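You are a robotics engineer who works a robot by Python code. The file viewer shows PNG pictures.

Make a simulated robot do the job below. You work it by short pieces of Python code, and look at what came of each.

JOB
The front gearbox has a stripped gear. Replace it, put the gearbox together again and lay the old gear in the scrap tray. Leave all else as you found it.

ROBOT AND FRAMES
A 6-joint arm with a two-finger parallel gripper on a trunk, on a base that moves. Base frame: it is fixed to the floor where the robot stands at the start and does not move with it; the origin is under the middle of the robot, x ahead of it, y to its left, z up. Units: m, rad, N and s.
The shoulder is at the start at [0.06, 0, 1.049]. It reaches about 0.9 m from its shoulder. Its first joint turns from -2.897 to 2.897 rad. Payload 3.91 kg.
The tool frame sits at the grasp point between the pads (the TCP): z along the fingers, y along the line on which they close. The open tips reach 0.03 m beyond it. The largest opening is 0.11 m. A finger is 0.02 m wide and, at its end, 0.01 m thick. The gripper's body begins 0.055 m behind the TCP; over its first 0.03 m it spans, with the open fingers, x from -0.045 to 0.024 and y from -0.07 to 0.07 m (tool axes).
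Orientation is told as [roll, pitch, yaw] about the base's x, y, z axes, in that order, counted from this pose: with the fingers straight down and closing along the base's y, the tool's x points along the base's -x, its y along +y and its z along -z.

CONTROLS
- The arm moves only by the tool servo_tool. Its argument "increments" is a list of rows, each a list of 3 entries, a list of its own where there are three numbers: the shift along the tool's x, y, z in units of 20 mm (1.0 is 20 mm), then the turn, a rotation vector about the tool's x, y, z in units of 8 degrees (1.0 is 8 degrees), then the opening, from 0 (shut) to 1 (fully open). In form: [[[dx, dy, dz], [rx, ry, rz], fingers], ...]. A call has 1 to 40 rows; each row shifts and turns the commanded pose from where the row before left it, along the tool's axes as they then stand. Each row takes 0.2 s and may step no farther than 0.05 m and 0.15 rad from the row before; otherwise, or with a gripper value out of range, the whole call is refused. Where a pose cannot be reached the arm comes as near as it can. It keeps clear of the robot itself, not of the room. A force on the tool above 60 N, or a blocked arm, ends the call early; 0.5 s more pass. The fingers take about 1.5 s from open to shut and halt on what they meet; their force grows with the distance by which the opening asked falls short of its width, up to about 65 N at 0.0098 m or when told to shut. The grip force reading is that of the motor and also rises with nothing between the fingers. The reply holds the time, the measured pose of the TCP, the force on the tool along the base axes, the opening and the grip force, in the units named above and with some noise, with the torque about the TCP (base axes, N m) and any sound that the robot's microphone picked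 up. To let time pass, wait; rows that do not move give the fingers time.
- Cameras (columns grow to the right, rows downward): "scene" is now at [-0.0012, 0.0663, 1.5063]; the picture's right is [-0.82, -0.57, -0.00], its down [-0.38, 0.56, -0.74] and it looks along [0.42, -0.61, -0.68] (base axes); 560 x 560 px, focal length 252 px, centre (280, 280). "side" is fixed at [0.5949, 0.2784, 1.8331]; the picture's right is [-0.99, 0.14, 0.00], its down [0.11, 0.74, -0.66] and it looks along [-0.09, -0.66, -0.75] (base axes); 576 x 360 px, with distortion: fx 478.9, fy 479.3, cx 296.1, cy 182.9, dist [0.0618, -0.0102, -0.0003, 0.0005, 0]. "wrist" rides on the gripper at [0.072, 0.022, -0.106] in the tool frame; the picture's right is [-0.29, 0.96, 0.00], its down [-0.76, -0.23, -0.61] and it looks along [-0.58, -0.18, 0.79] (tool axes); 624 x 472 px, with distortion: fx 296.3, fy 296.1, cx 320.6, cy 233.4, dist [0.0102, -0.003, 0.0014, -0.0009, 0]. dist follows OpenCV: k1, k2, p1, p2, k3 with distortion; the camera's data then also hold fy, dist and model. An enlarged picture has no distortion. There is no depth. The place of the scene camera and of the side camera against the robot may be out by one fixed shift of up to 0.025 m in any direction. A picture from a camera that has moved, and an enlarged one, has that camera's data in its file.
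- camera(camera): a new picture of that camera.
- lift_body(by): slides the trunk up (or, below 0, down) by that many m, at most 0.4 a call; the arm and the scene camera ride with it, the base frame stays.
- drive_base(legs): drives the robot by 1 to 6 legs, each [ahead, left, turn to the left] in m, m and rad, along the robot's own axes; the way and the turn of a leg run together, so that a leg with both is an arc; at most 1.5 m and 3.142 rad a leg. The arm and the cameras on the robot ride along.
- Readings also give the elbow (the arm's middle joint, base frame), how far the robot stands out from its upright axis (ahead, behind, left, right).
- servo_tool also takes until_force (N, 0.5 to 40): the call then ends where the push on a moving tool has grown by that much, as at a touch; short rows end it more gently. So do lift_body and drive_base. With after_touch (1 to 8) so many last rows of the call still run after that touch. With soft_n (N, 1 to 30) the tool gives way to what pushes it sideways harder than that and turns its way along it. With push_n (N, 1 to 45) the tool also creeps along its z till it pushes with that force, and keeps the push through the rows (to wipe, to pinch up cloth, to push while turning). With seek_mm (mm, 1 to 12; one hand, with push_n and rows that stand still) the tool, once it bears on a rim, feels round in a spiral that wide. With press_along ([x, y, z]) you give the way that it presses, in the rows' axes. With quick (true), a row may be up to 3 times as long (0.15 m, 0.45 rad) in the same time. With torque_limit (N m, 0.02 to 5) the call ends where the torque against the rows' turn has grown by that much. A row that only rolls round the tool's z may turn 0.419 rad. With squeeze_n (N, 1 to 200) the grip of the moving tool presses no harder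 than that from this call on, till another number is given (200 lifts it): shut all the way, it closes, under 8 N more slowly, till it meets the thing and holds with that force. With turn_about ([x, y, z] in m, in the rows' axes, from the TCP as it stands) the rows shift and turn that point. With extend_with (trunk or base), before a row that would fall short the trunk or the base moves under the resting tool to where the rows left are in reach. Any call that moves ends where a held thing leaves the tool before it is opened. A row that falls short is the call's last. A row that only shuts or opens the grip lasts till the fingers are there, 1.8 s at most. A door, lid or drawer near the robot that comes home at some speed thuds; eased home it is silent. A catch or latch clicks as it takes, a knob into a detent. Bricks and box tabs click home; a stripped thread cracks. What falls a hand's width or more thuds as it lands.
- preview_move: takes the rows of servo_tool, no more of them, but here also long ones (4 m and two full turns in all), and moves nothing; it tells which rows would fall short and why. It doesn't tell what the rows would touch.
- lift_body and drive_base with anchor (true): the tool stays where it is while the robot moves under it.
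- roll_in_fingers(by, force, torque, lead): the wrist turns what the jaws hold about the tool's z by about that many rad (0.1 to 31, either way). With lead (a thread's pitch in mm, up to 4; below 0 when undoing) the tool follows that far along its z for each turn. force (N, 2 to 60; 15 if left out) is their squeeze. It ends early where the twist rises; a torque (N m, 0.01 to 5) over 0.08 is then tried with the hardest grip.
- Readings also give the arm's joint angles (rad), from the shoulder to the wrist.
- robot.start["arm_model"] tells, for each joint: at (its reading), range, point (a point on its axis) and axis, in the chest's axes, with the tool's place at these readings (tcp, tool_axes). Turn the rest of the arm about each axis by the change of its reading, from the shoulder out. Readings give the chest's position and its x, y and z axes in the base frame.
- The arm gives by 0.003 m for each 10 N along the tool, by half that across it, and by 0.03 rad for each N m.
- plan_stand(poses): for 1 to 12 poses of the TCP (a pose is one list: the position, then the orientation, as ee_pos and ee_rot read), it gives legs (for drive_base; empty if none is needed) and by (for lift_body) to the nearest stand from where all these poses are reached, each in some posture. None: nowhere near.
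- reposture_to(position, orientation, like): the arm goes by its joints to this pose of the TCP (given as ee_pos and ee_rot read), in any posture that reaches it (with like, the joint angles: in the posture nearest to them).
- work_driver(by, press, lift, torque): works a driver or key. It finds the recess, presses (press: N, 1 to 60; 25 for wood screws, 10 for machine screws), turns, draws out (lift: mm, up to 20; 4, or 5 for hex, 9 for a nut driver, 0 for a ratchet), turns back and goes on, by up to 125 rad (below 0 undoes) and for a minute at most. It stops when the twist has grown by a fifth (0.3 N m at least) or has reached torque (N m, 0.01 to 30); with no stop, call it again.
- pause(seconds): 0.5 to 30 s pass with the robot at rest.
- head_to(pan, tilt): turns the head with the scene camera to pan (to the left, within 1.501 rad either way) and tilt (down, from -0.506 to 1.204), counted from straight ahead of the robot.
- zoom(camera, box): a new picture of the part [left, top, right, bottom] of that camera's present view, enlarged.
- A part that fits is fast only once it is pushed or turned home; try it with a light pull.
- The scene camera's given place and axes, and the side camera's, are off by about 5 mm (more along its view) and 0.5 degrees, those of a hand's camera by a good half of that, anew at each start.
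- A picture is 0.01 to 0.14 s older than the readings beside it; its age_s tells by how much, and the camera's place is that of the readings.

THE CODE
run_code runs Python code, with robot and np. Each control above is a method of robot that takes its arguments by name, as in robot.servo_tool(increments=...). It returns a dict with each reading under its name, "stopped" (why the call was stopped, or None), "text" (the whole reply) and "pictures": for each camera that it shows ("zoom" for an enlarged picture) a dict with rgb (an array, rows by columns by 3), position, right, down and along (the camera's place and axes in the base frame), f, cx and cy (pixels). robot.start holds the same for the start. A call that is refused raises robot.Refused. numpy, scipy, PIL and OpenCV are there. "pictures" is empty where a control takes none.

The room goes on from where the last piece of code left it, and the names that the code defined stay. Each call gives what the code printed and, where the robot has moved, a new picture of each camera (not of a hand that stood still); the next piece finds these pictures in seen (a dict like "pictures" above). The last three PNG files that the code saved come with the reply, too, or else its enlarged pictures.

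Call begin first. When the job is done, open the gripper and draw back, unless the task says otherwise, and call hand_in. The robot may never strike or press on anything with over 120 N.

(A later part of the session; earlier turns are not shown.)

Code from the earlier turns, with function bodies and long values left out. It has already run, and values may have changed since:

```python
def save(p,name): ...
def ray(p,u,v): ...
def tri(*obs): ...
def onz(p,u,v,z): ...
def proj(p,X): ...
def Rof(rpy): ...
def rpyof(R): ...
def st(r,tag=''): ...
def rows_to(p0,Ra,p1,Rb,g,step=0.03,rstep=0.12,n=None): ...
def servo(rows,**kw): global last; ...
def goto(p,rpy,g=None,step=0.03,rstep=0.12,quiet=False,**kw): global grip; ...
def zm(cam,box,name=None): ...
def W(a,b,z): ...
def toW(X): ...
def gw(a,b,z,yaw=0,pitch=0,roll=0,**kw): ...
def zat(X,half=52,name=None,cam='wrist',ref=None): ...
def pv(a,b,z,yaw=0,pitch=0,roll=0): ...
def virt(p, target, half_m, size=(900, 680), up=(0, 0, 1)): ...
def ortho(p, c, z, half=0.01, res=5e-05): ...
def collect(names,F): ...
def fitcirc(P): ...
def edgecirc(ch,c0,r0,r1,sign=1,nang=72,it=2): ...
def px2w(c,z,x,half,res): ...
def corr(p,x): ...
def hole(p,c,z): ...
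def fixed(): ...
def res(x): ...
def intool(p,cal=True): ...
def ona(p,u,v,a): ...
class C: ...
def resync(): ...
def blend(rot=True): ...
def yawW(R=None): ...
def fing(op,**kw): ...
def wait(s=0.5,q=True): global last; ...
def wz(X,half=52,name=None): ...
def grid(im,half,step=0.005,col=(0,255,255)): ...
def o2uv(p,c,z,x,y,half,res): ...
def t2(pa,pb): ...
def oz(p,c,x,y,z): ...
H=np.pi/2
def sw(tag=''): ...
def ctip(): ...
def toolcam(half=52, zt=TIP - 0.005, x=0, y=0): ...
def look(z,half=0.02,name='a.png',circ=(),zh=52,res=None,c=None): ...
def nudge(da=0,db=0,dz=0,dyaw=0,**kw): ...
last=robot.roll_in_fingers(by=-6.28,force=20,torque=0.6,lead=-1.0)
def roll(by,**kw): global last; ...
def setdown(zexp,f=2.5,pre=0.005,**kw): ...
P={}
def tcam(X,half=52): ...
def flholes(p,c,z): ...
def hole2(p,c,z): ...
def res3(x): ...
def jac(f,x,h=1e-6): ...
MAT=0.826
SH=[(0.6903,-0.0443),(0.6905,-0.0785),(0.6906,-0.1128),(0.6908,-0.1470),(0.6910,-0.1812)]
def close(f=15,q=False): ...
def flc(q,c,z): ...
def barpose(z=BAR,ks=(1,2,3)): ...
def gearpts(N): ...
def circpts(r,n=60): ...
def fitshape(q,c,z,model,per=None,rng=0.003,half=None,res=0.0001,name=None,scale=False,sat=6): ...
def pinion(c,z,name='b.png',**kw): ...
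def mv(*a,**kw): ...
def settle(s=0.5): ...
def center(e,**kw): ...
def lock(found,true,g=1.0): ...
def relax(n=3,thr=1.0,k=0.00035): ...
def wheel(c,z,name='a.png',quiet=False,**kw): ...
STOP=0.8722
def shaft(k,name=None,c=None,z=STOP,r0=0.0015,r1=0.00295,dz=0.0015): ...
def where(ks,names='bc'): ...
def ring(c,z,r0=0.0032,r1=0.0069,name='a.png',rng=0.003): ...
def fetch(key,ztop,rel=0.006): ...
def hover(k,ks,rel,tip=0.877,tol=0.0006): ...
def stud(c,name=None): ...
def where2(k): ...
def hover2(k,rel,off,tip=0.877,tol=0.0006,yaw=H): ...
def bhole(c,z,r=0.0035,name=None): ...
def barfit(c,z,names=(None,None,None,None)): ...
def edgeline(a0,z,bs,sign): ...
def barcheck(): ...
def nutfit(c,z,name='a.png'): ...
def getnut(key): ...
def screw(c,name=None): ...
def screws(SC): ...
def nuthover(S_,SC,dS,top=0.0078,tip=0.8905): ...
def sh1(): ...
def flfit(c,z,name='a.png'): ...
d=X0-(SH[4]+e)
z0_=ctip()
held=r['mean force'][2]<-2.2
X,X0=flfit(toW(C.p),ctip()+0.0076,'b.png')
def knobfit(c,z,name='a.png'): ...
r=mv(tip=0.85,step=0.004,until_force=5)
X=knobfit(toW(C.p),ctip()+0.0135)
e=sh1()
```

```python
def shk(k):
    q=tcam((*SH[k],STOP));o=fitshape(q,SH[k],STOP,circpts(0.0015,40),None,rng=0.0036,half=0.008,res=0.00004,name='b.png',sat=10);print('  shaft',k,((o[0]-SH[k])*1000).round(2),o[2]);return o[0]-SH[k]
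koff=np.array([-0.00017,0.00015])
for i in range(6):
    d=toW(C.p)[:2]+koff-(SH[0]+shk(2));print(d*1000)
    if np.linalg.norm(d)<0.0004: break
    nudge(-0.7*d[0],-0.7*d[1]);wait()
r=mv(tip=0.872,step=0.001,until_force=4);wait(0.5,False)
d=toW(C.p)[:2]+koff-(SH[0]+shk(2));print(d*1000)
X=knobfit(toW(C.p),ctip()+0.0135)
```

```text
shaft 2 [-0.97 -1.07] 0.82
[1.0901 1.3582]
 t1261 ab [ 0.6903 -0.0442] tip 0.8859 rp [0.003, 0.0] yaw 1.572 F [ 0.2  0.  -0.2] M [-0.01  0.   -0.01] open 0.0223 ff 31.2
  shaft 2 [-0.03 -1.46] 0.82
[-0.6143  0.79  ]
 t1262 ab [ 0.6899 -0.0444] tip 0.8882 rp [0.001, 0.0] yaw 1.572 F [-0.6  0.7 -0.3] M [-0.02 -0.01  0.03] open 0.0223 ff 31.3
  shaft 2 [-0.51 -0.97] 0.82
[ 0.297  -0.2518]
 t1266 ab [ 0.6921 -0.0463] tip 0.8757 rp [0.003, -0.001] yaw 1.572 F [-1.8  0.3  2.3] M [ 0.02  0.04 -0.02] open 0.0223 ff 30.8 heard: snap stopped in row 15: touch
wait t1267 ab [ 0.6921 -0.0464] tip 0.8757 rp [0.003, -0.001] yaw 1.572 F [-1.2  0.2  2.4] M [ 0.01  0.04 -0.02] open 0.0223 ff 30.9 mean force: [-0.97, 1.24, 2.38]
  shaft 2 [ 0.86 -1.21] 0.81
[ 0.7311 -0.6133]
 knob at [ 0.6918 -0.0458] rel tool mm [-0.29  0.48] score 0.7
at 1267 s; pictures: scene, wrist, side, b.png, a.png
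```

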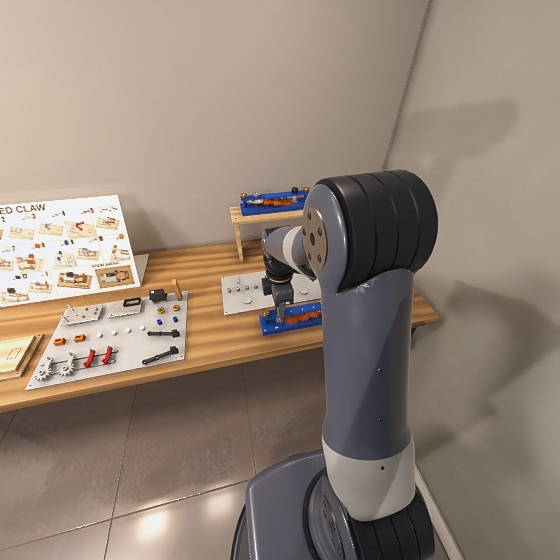

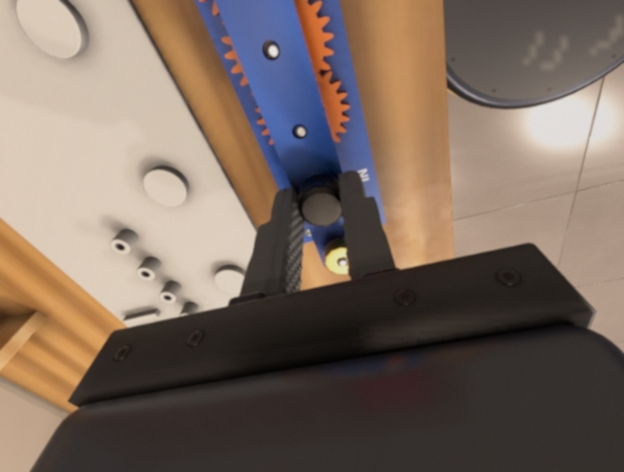

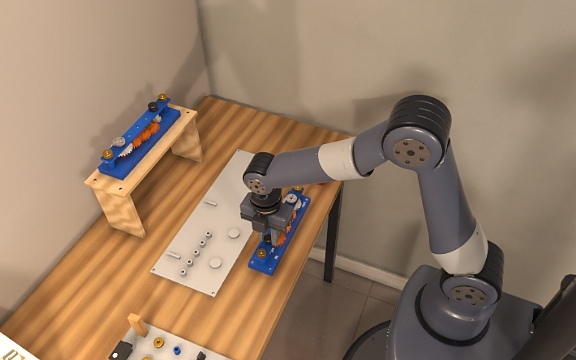

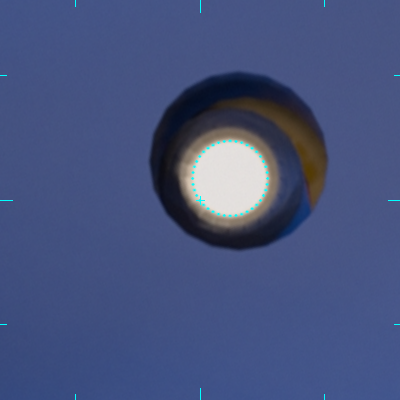

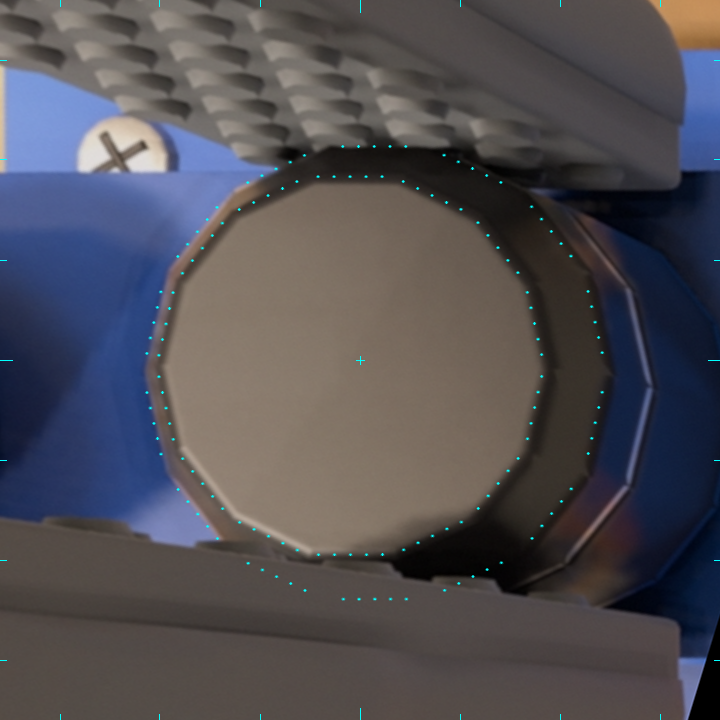

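```python
nudge(0,0,0.0004);relax()
ta=zat(W(0.69,-0.10,0.86),47,'a.png',cam='scene')
y0_=yawW()
r=mv(yaw=y0_-1.57,rstep=0.1,torque_limit=0.15);wait(0.6,False)
ph=[]
for k,z in ((1,0.8447),(2,0.8515),(3,0.8587)):
    try: o=wheel(SH[k],z,name=None)
    except Exception as ex: print(ex)
tb=zat(W(0.69,-0.10,0.86),47,'b.png',cam='scene')
```

```text
t1267 ab [ 0.6918 -0.0464] tip 0.8757 rp [-0.003, 0.001] yaw 1.574 F [-1.   0.7  1.1] M [ 0.08  0.1  -0.01] open 0.0223 ff 31.0
 relax F [ 0.  -0.3  1.8]
 t1274 ab [ 0.6905 -0.0451] tip 0.8769 rp [0.0, -0.002] yaw 0.006 F [-1.1  1.1  0.6] M [0.05 0.03 0.02] open 0.0223 ff 31.0
wait t1274 ab [ 0.6905 -0.0452] tip 0.8769 rp [0.0, 0.0] yaw 0.006 F [-1.5  1.9 -0.2] M [ 0.09  0.08 -0.05] open 0.0223 ff 31.0 mean force: [-0.58, 2.02, -0.28]
 wheel at [ 0.6911 -0.0802  0.8432] rel tool mm [ -0.45 -34.01 -32.89] phase 11.8 score 0.33
 wheel at [ 0.6913 -0.1128  0.8514] rel tool mm [ -0.24 -66.64 -24.69] phase 12.7 score 0.26
 wheel at [ 0.6913 -0.1477  0.8578] rel tool mm [  -0.18 -101.54  -18.31] phase 9.6 score 0.3
at 1274 s; pictures: scene, wrist, side, a.png, b.png
```

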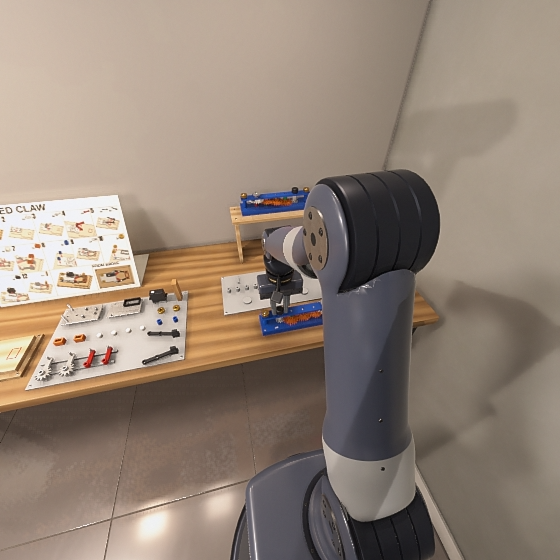

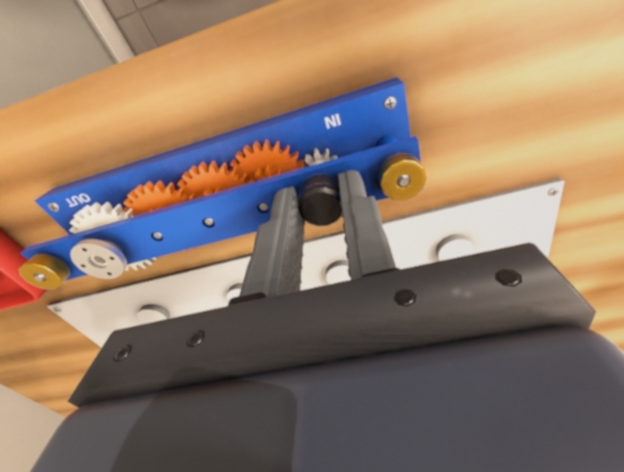

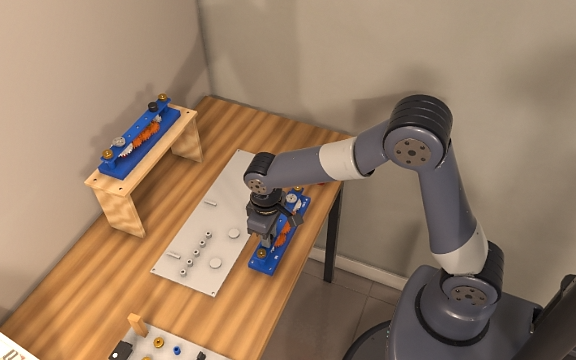

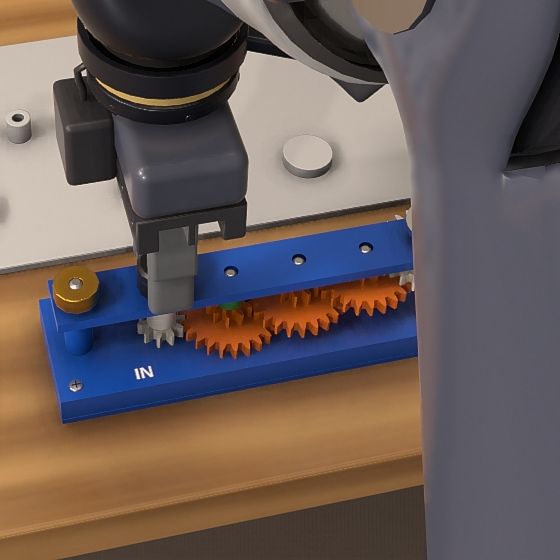

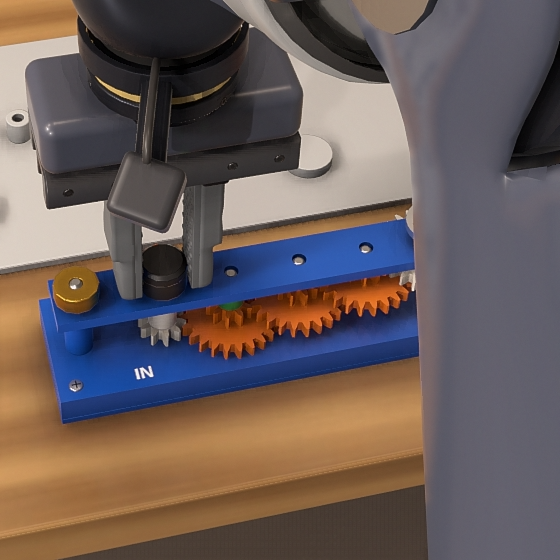

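```python
import inspect
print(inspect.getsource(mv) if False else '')
r=mv(yaw=y0_,rstep=0.1,torque_limit=0.15)
print(ctip(), yawW())
print(r['stopped'] if isinstance(r,dict) else r)
```

```text
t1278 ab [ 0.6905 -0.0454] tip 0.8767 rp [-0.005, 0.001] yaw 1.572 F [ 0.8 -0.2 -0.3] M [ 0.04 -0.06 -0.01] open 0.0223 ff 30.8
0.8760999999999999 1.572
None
at 1278 s; pictures: scene, wrist, side
```

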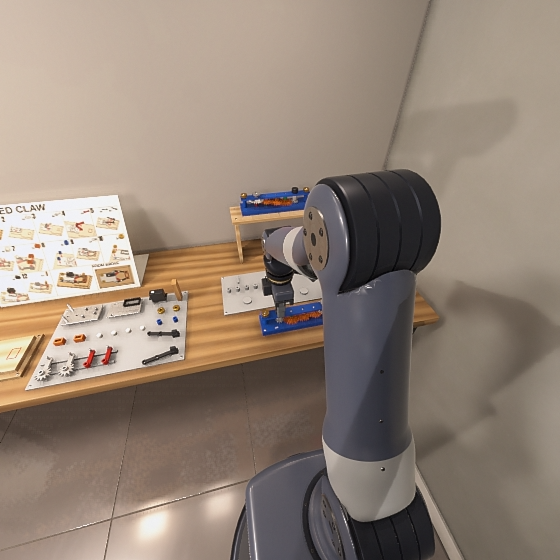

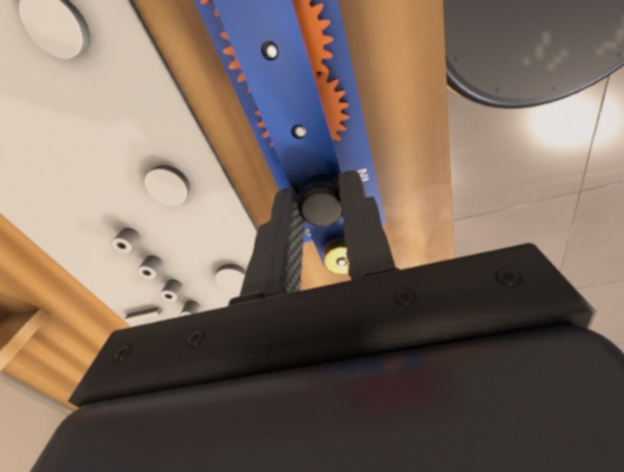

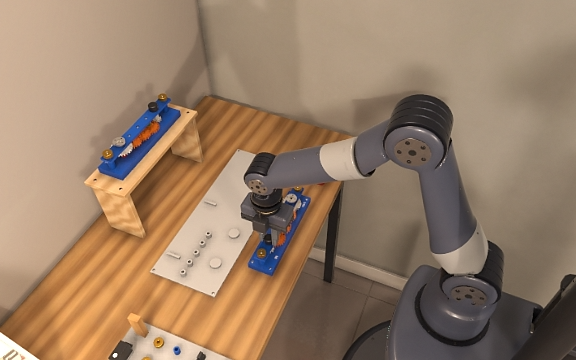

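```python
r=mv(tip=ctip()-0.0015,step=0.0005,until_force=3)
print(r['stopped'])
r=fing(0.036)
r=mv(tip=0.915,step=0.008)
```

```text
t1279 ab [ 0.6901 -0.047 ] tip 0.8769 rp [-0.001, -0.001] yaw 1.571 F [0.1 1.1 2.3] M [0.09 0.05 0.  ] open 0.0223 ff 31.3
None
fing t1280 ab [ 0.6896 -0.0457] tip 0.8749 rp [-0.001, -0.001] yaw 1.569 F [-0.9 -0.1 -0.1] M [-0.01  0.02 -0.02] open 0.0366 ff 0.0 mean force: [0.07, 0.53, 0.58]
 t1282 ab [ 0.6885 -0.0479] tip 0.9165 rp [0.0, -0.001] yaw 1.569 F [ 0.2  0.4 -0.1] M [-0.03 -0.01  0.02] open 0.0366 ff 0.0
at 1282 s; pictures: scene, wrist, side
```

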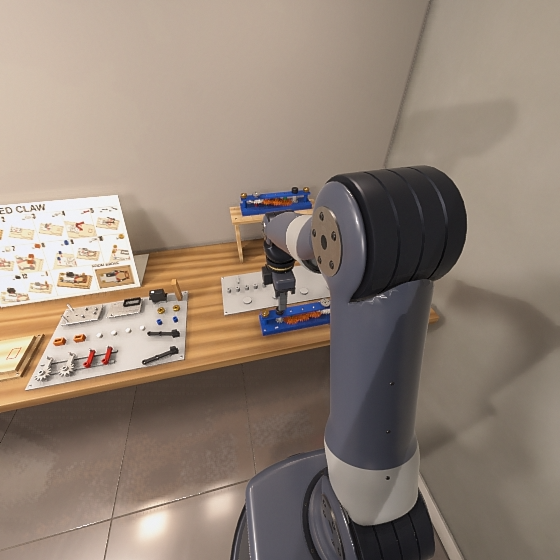

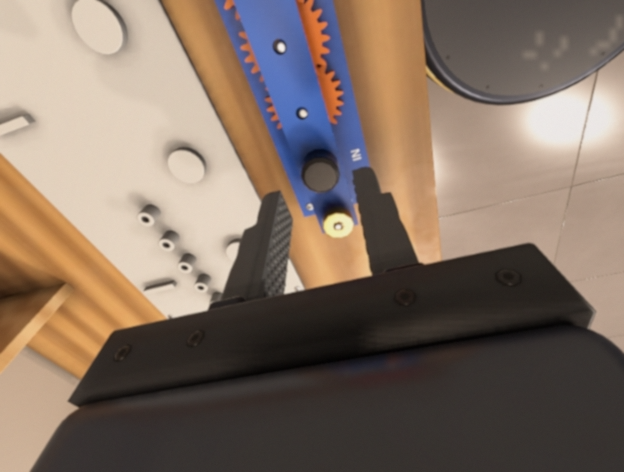

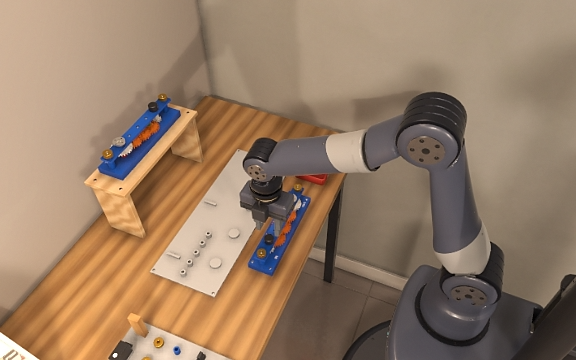

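```python
r=mv(tip=0.99,step=0.015)
r=mv(0.58,-0.2,1.0,0)
r=fing(0.11)
zat(W(0.69,-0.11,0.86),55,'a.png',cam='scene')
zat(W(0.69,-0.11,0.86),55,'b.png',cam='side')
zat(W(0.69,-0.36,0.83),40,'c.png',cam='side')
```

```text
t1284 ab [ 0.6902 -0.0455] tip 0.9915 rp [-0.001, -0.001] yaw 1.569 F [ 0.1  1.1 -0.2] M [ 0.01 -0.02  0.01] open 0.0366 ff 0.0
 t1287 ab [ 0.5772 -0.2005] tip 1.0001 rp [0.0, -0.004] yaw 0.000 F [ 0.1 -0.3 -0.5] M [ 0.02 -0.03  0.  ] open 0.0366 ff 0.1
fing t1289 ab [ 0.5769 -0.2001] tip 0.9994 rp [-0.005, -0.005] yaw 0.008 F [-0.2 -0.4  0. ] M [ 0.03 -0.04  0.01] open 0.1097 ff 0.0 mean force: [0.2, -0.05, -0.12]
at 1289 s; pictures: scene, wrist, side, a.png, b.png, c.png
```

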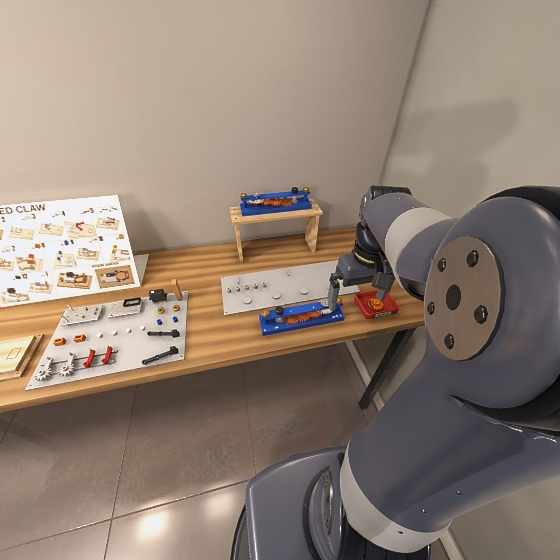

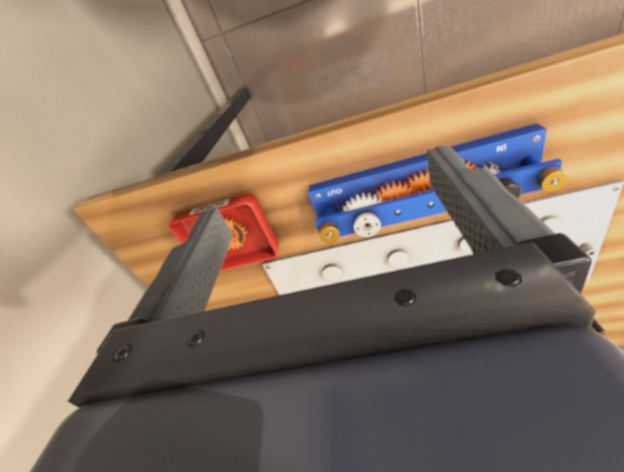

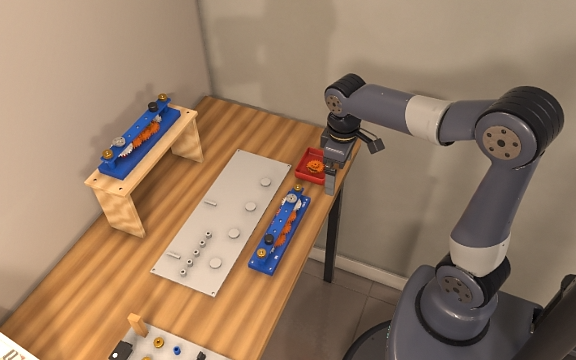

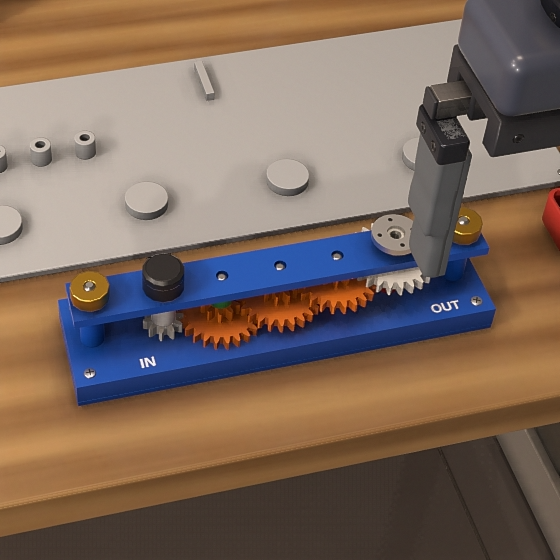

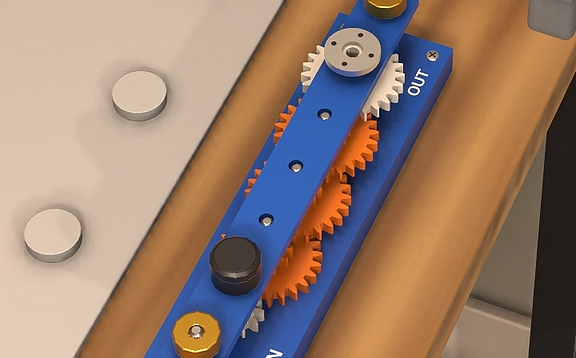

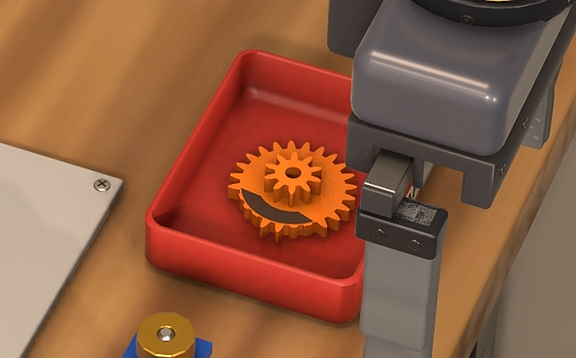

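```python
r=mv(0.52,-0.24,1.06,0)
zat(W(0.69,-0.11,0.86),50,'a.png',cam='scene')
zm('scene',[232,165,322,235],'b.png')
zm('side',[85,85,195,185],'c.png')
```

```text
t1290 ab [ 0.5171 -0.2391] tip 1.0584 rp [-0.002, -0.006] yaw 0.006 F [0.6 0.7 0.1] M [0.02 0.01 0.01] open 0.1097 ff 0.2
at 1290 s; pictures: scene, wrist, side, a.png, b.png, c.png
```

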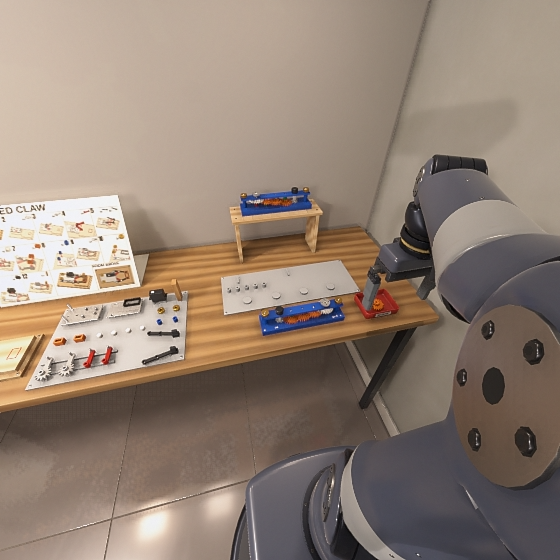

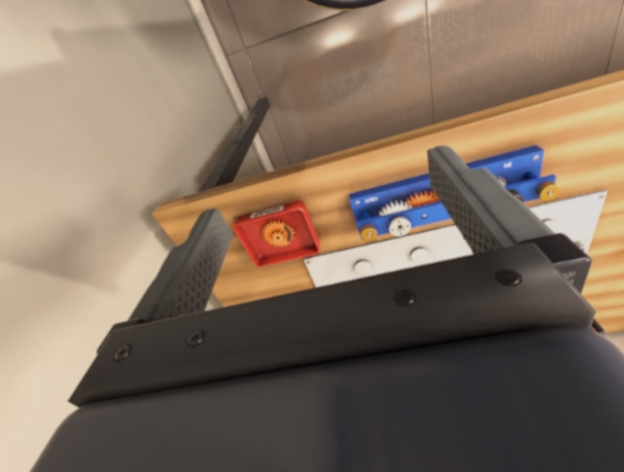

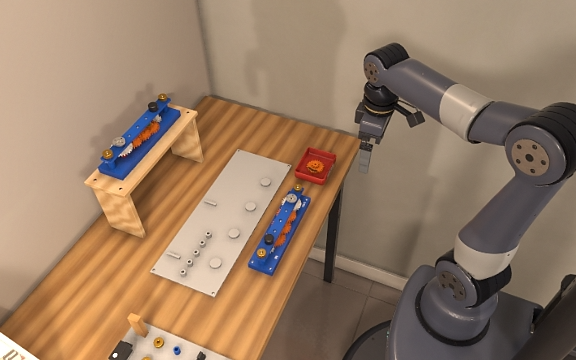

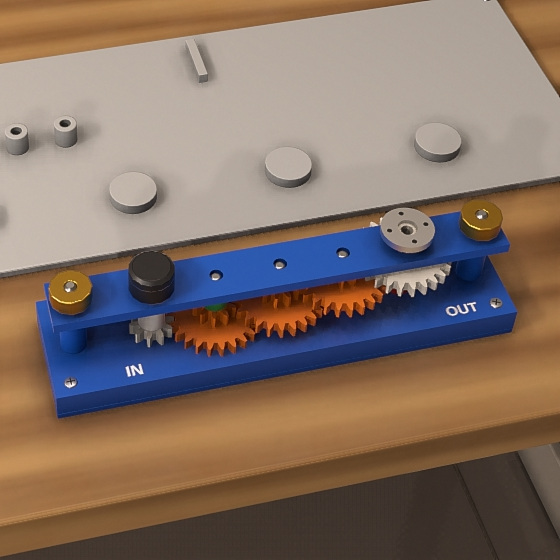

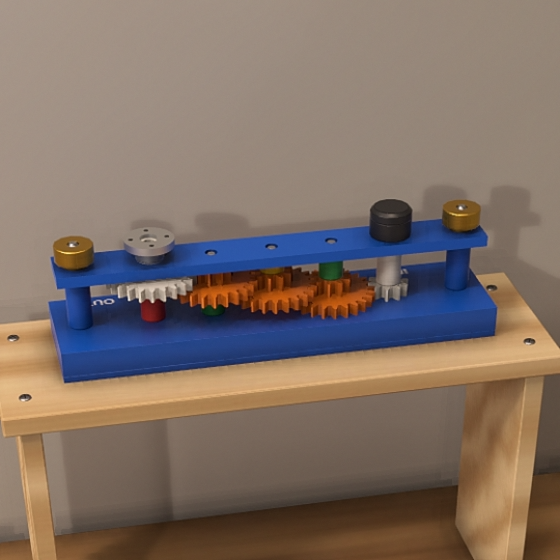

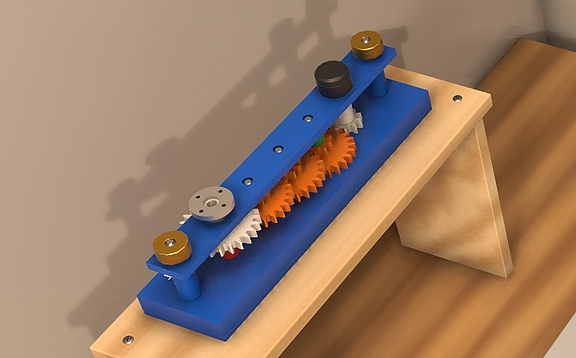

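Request:
hand_in()

```text
Handed in.
```

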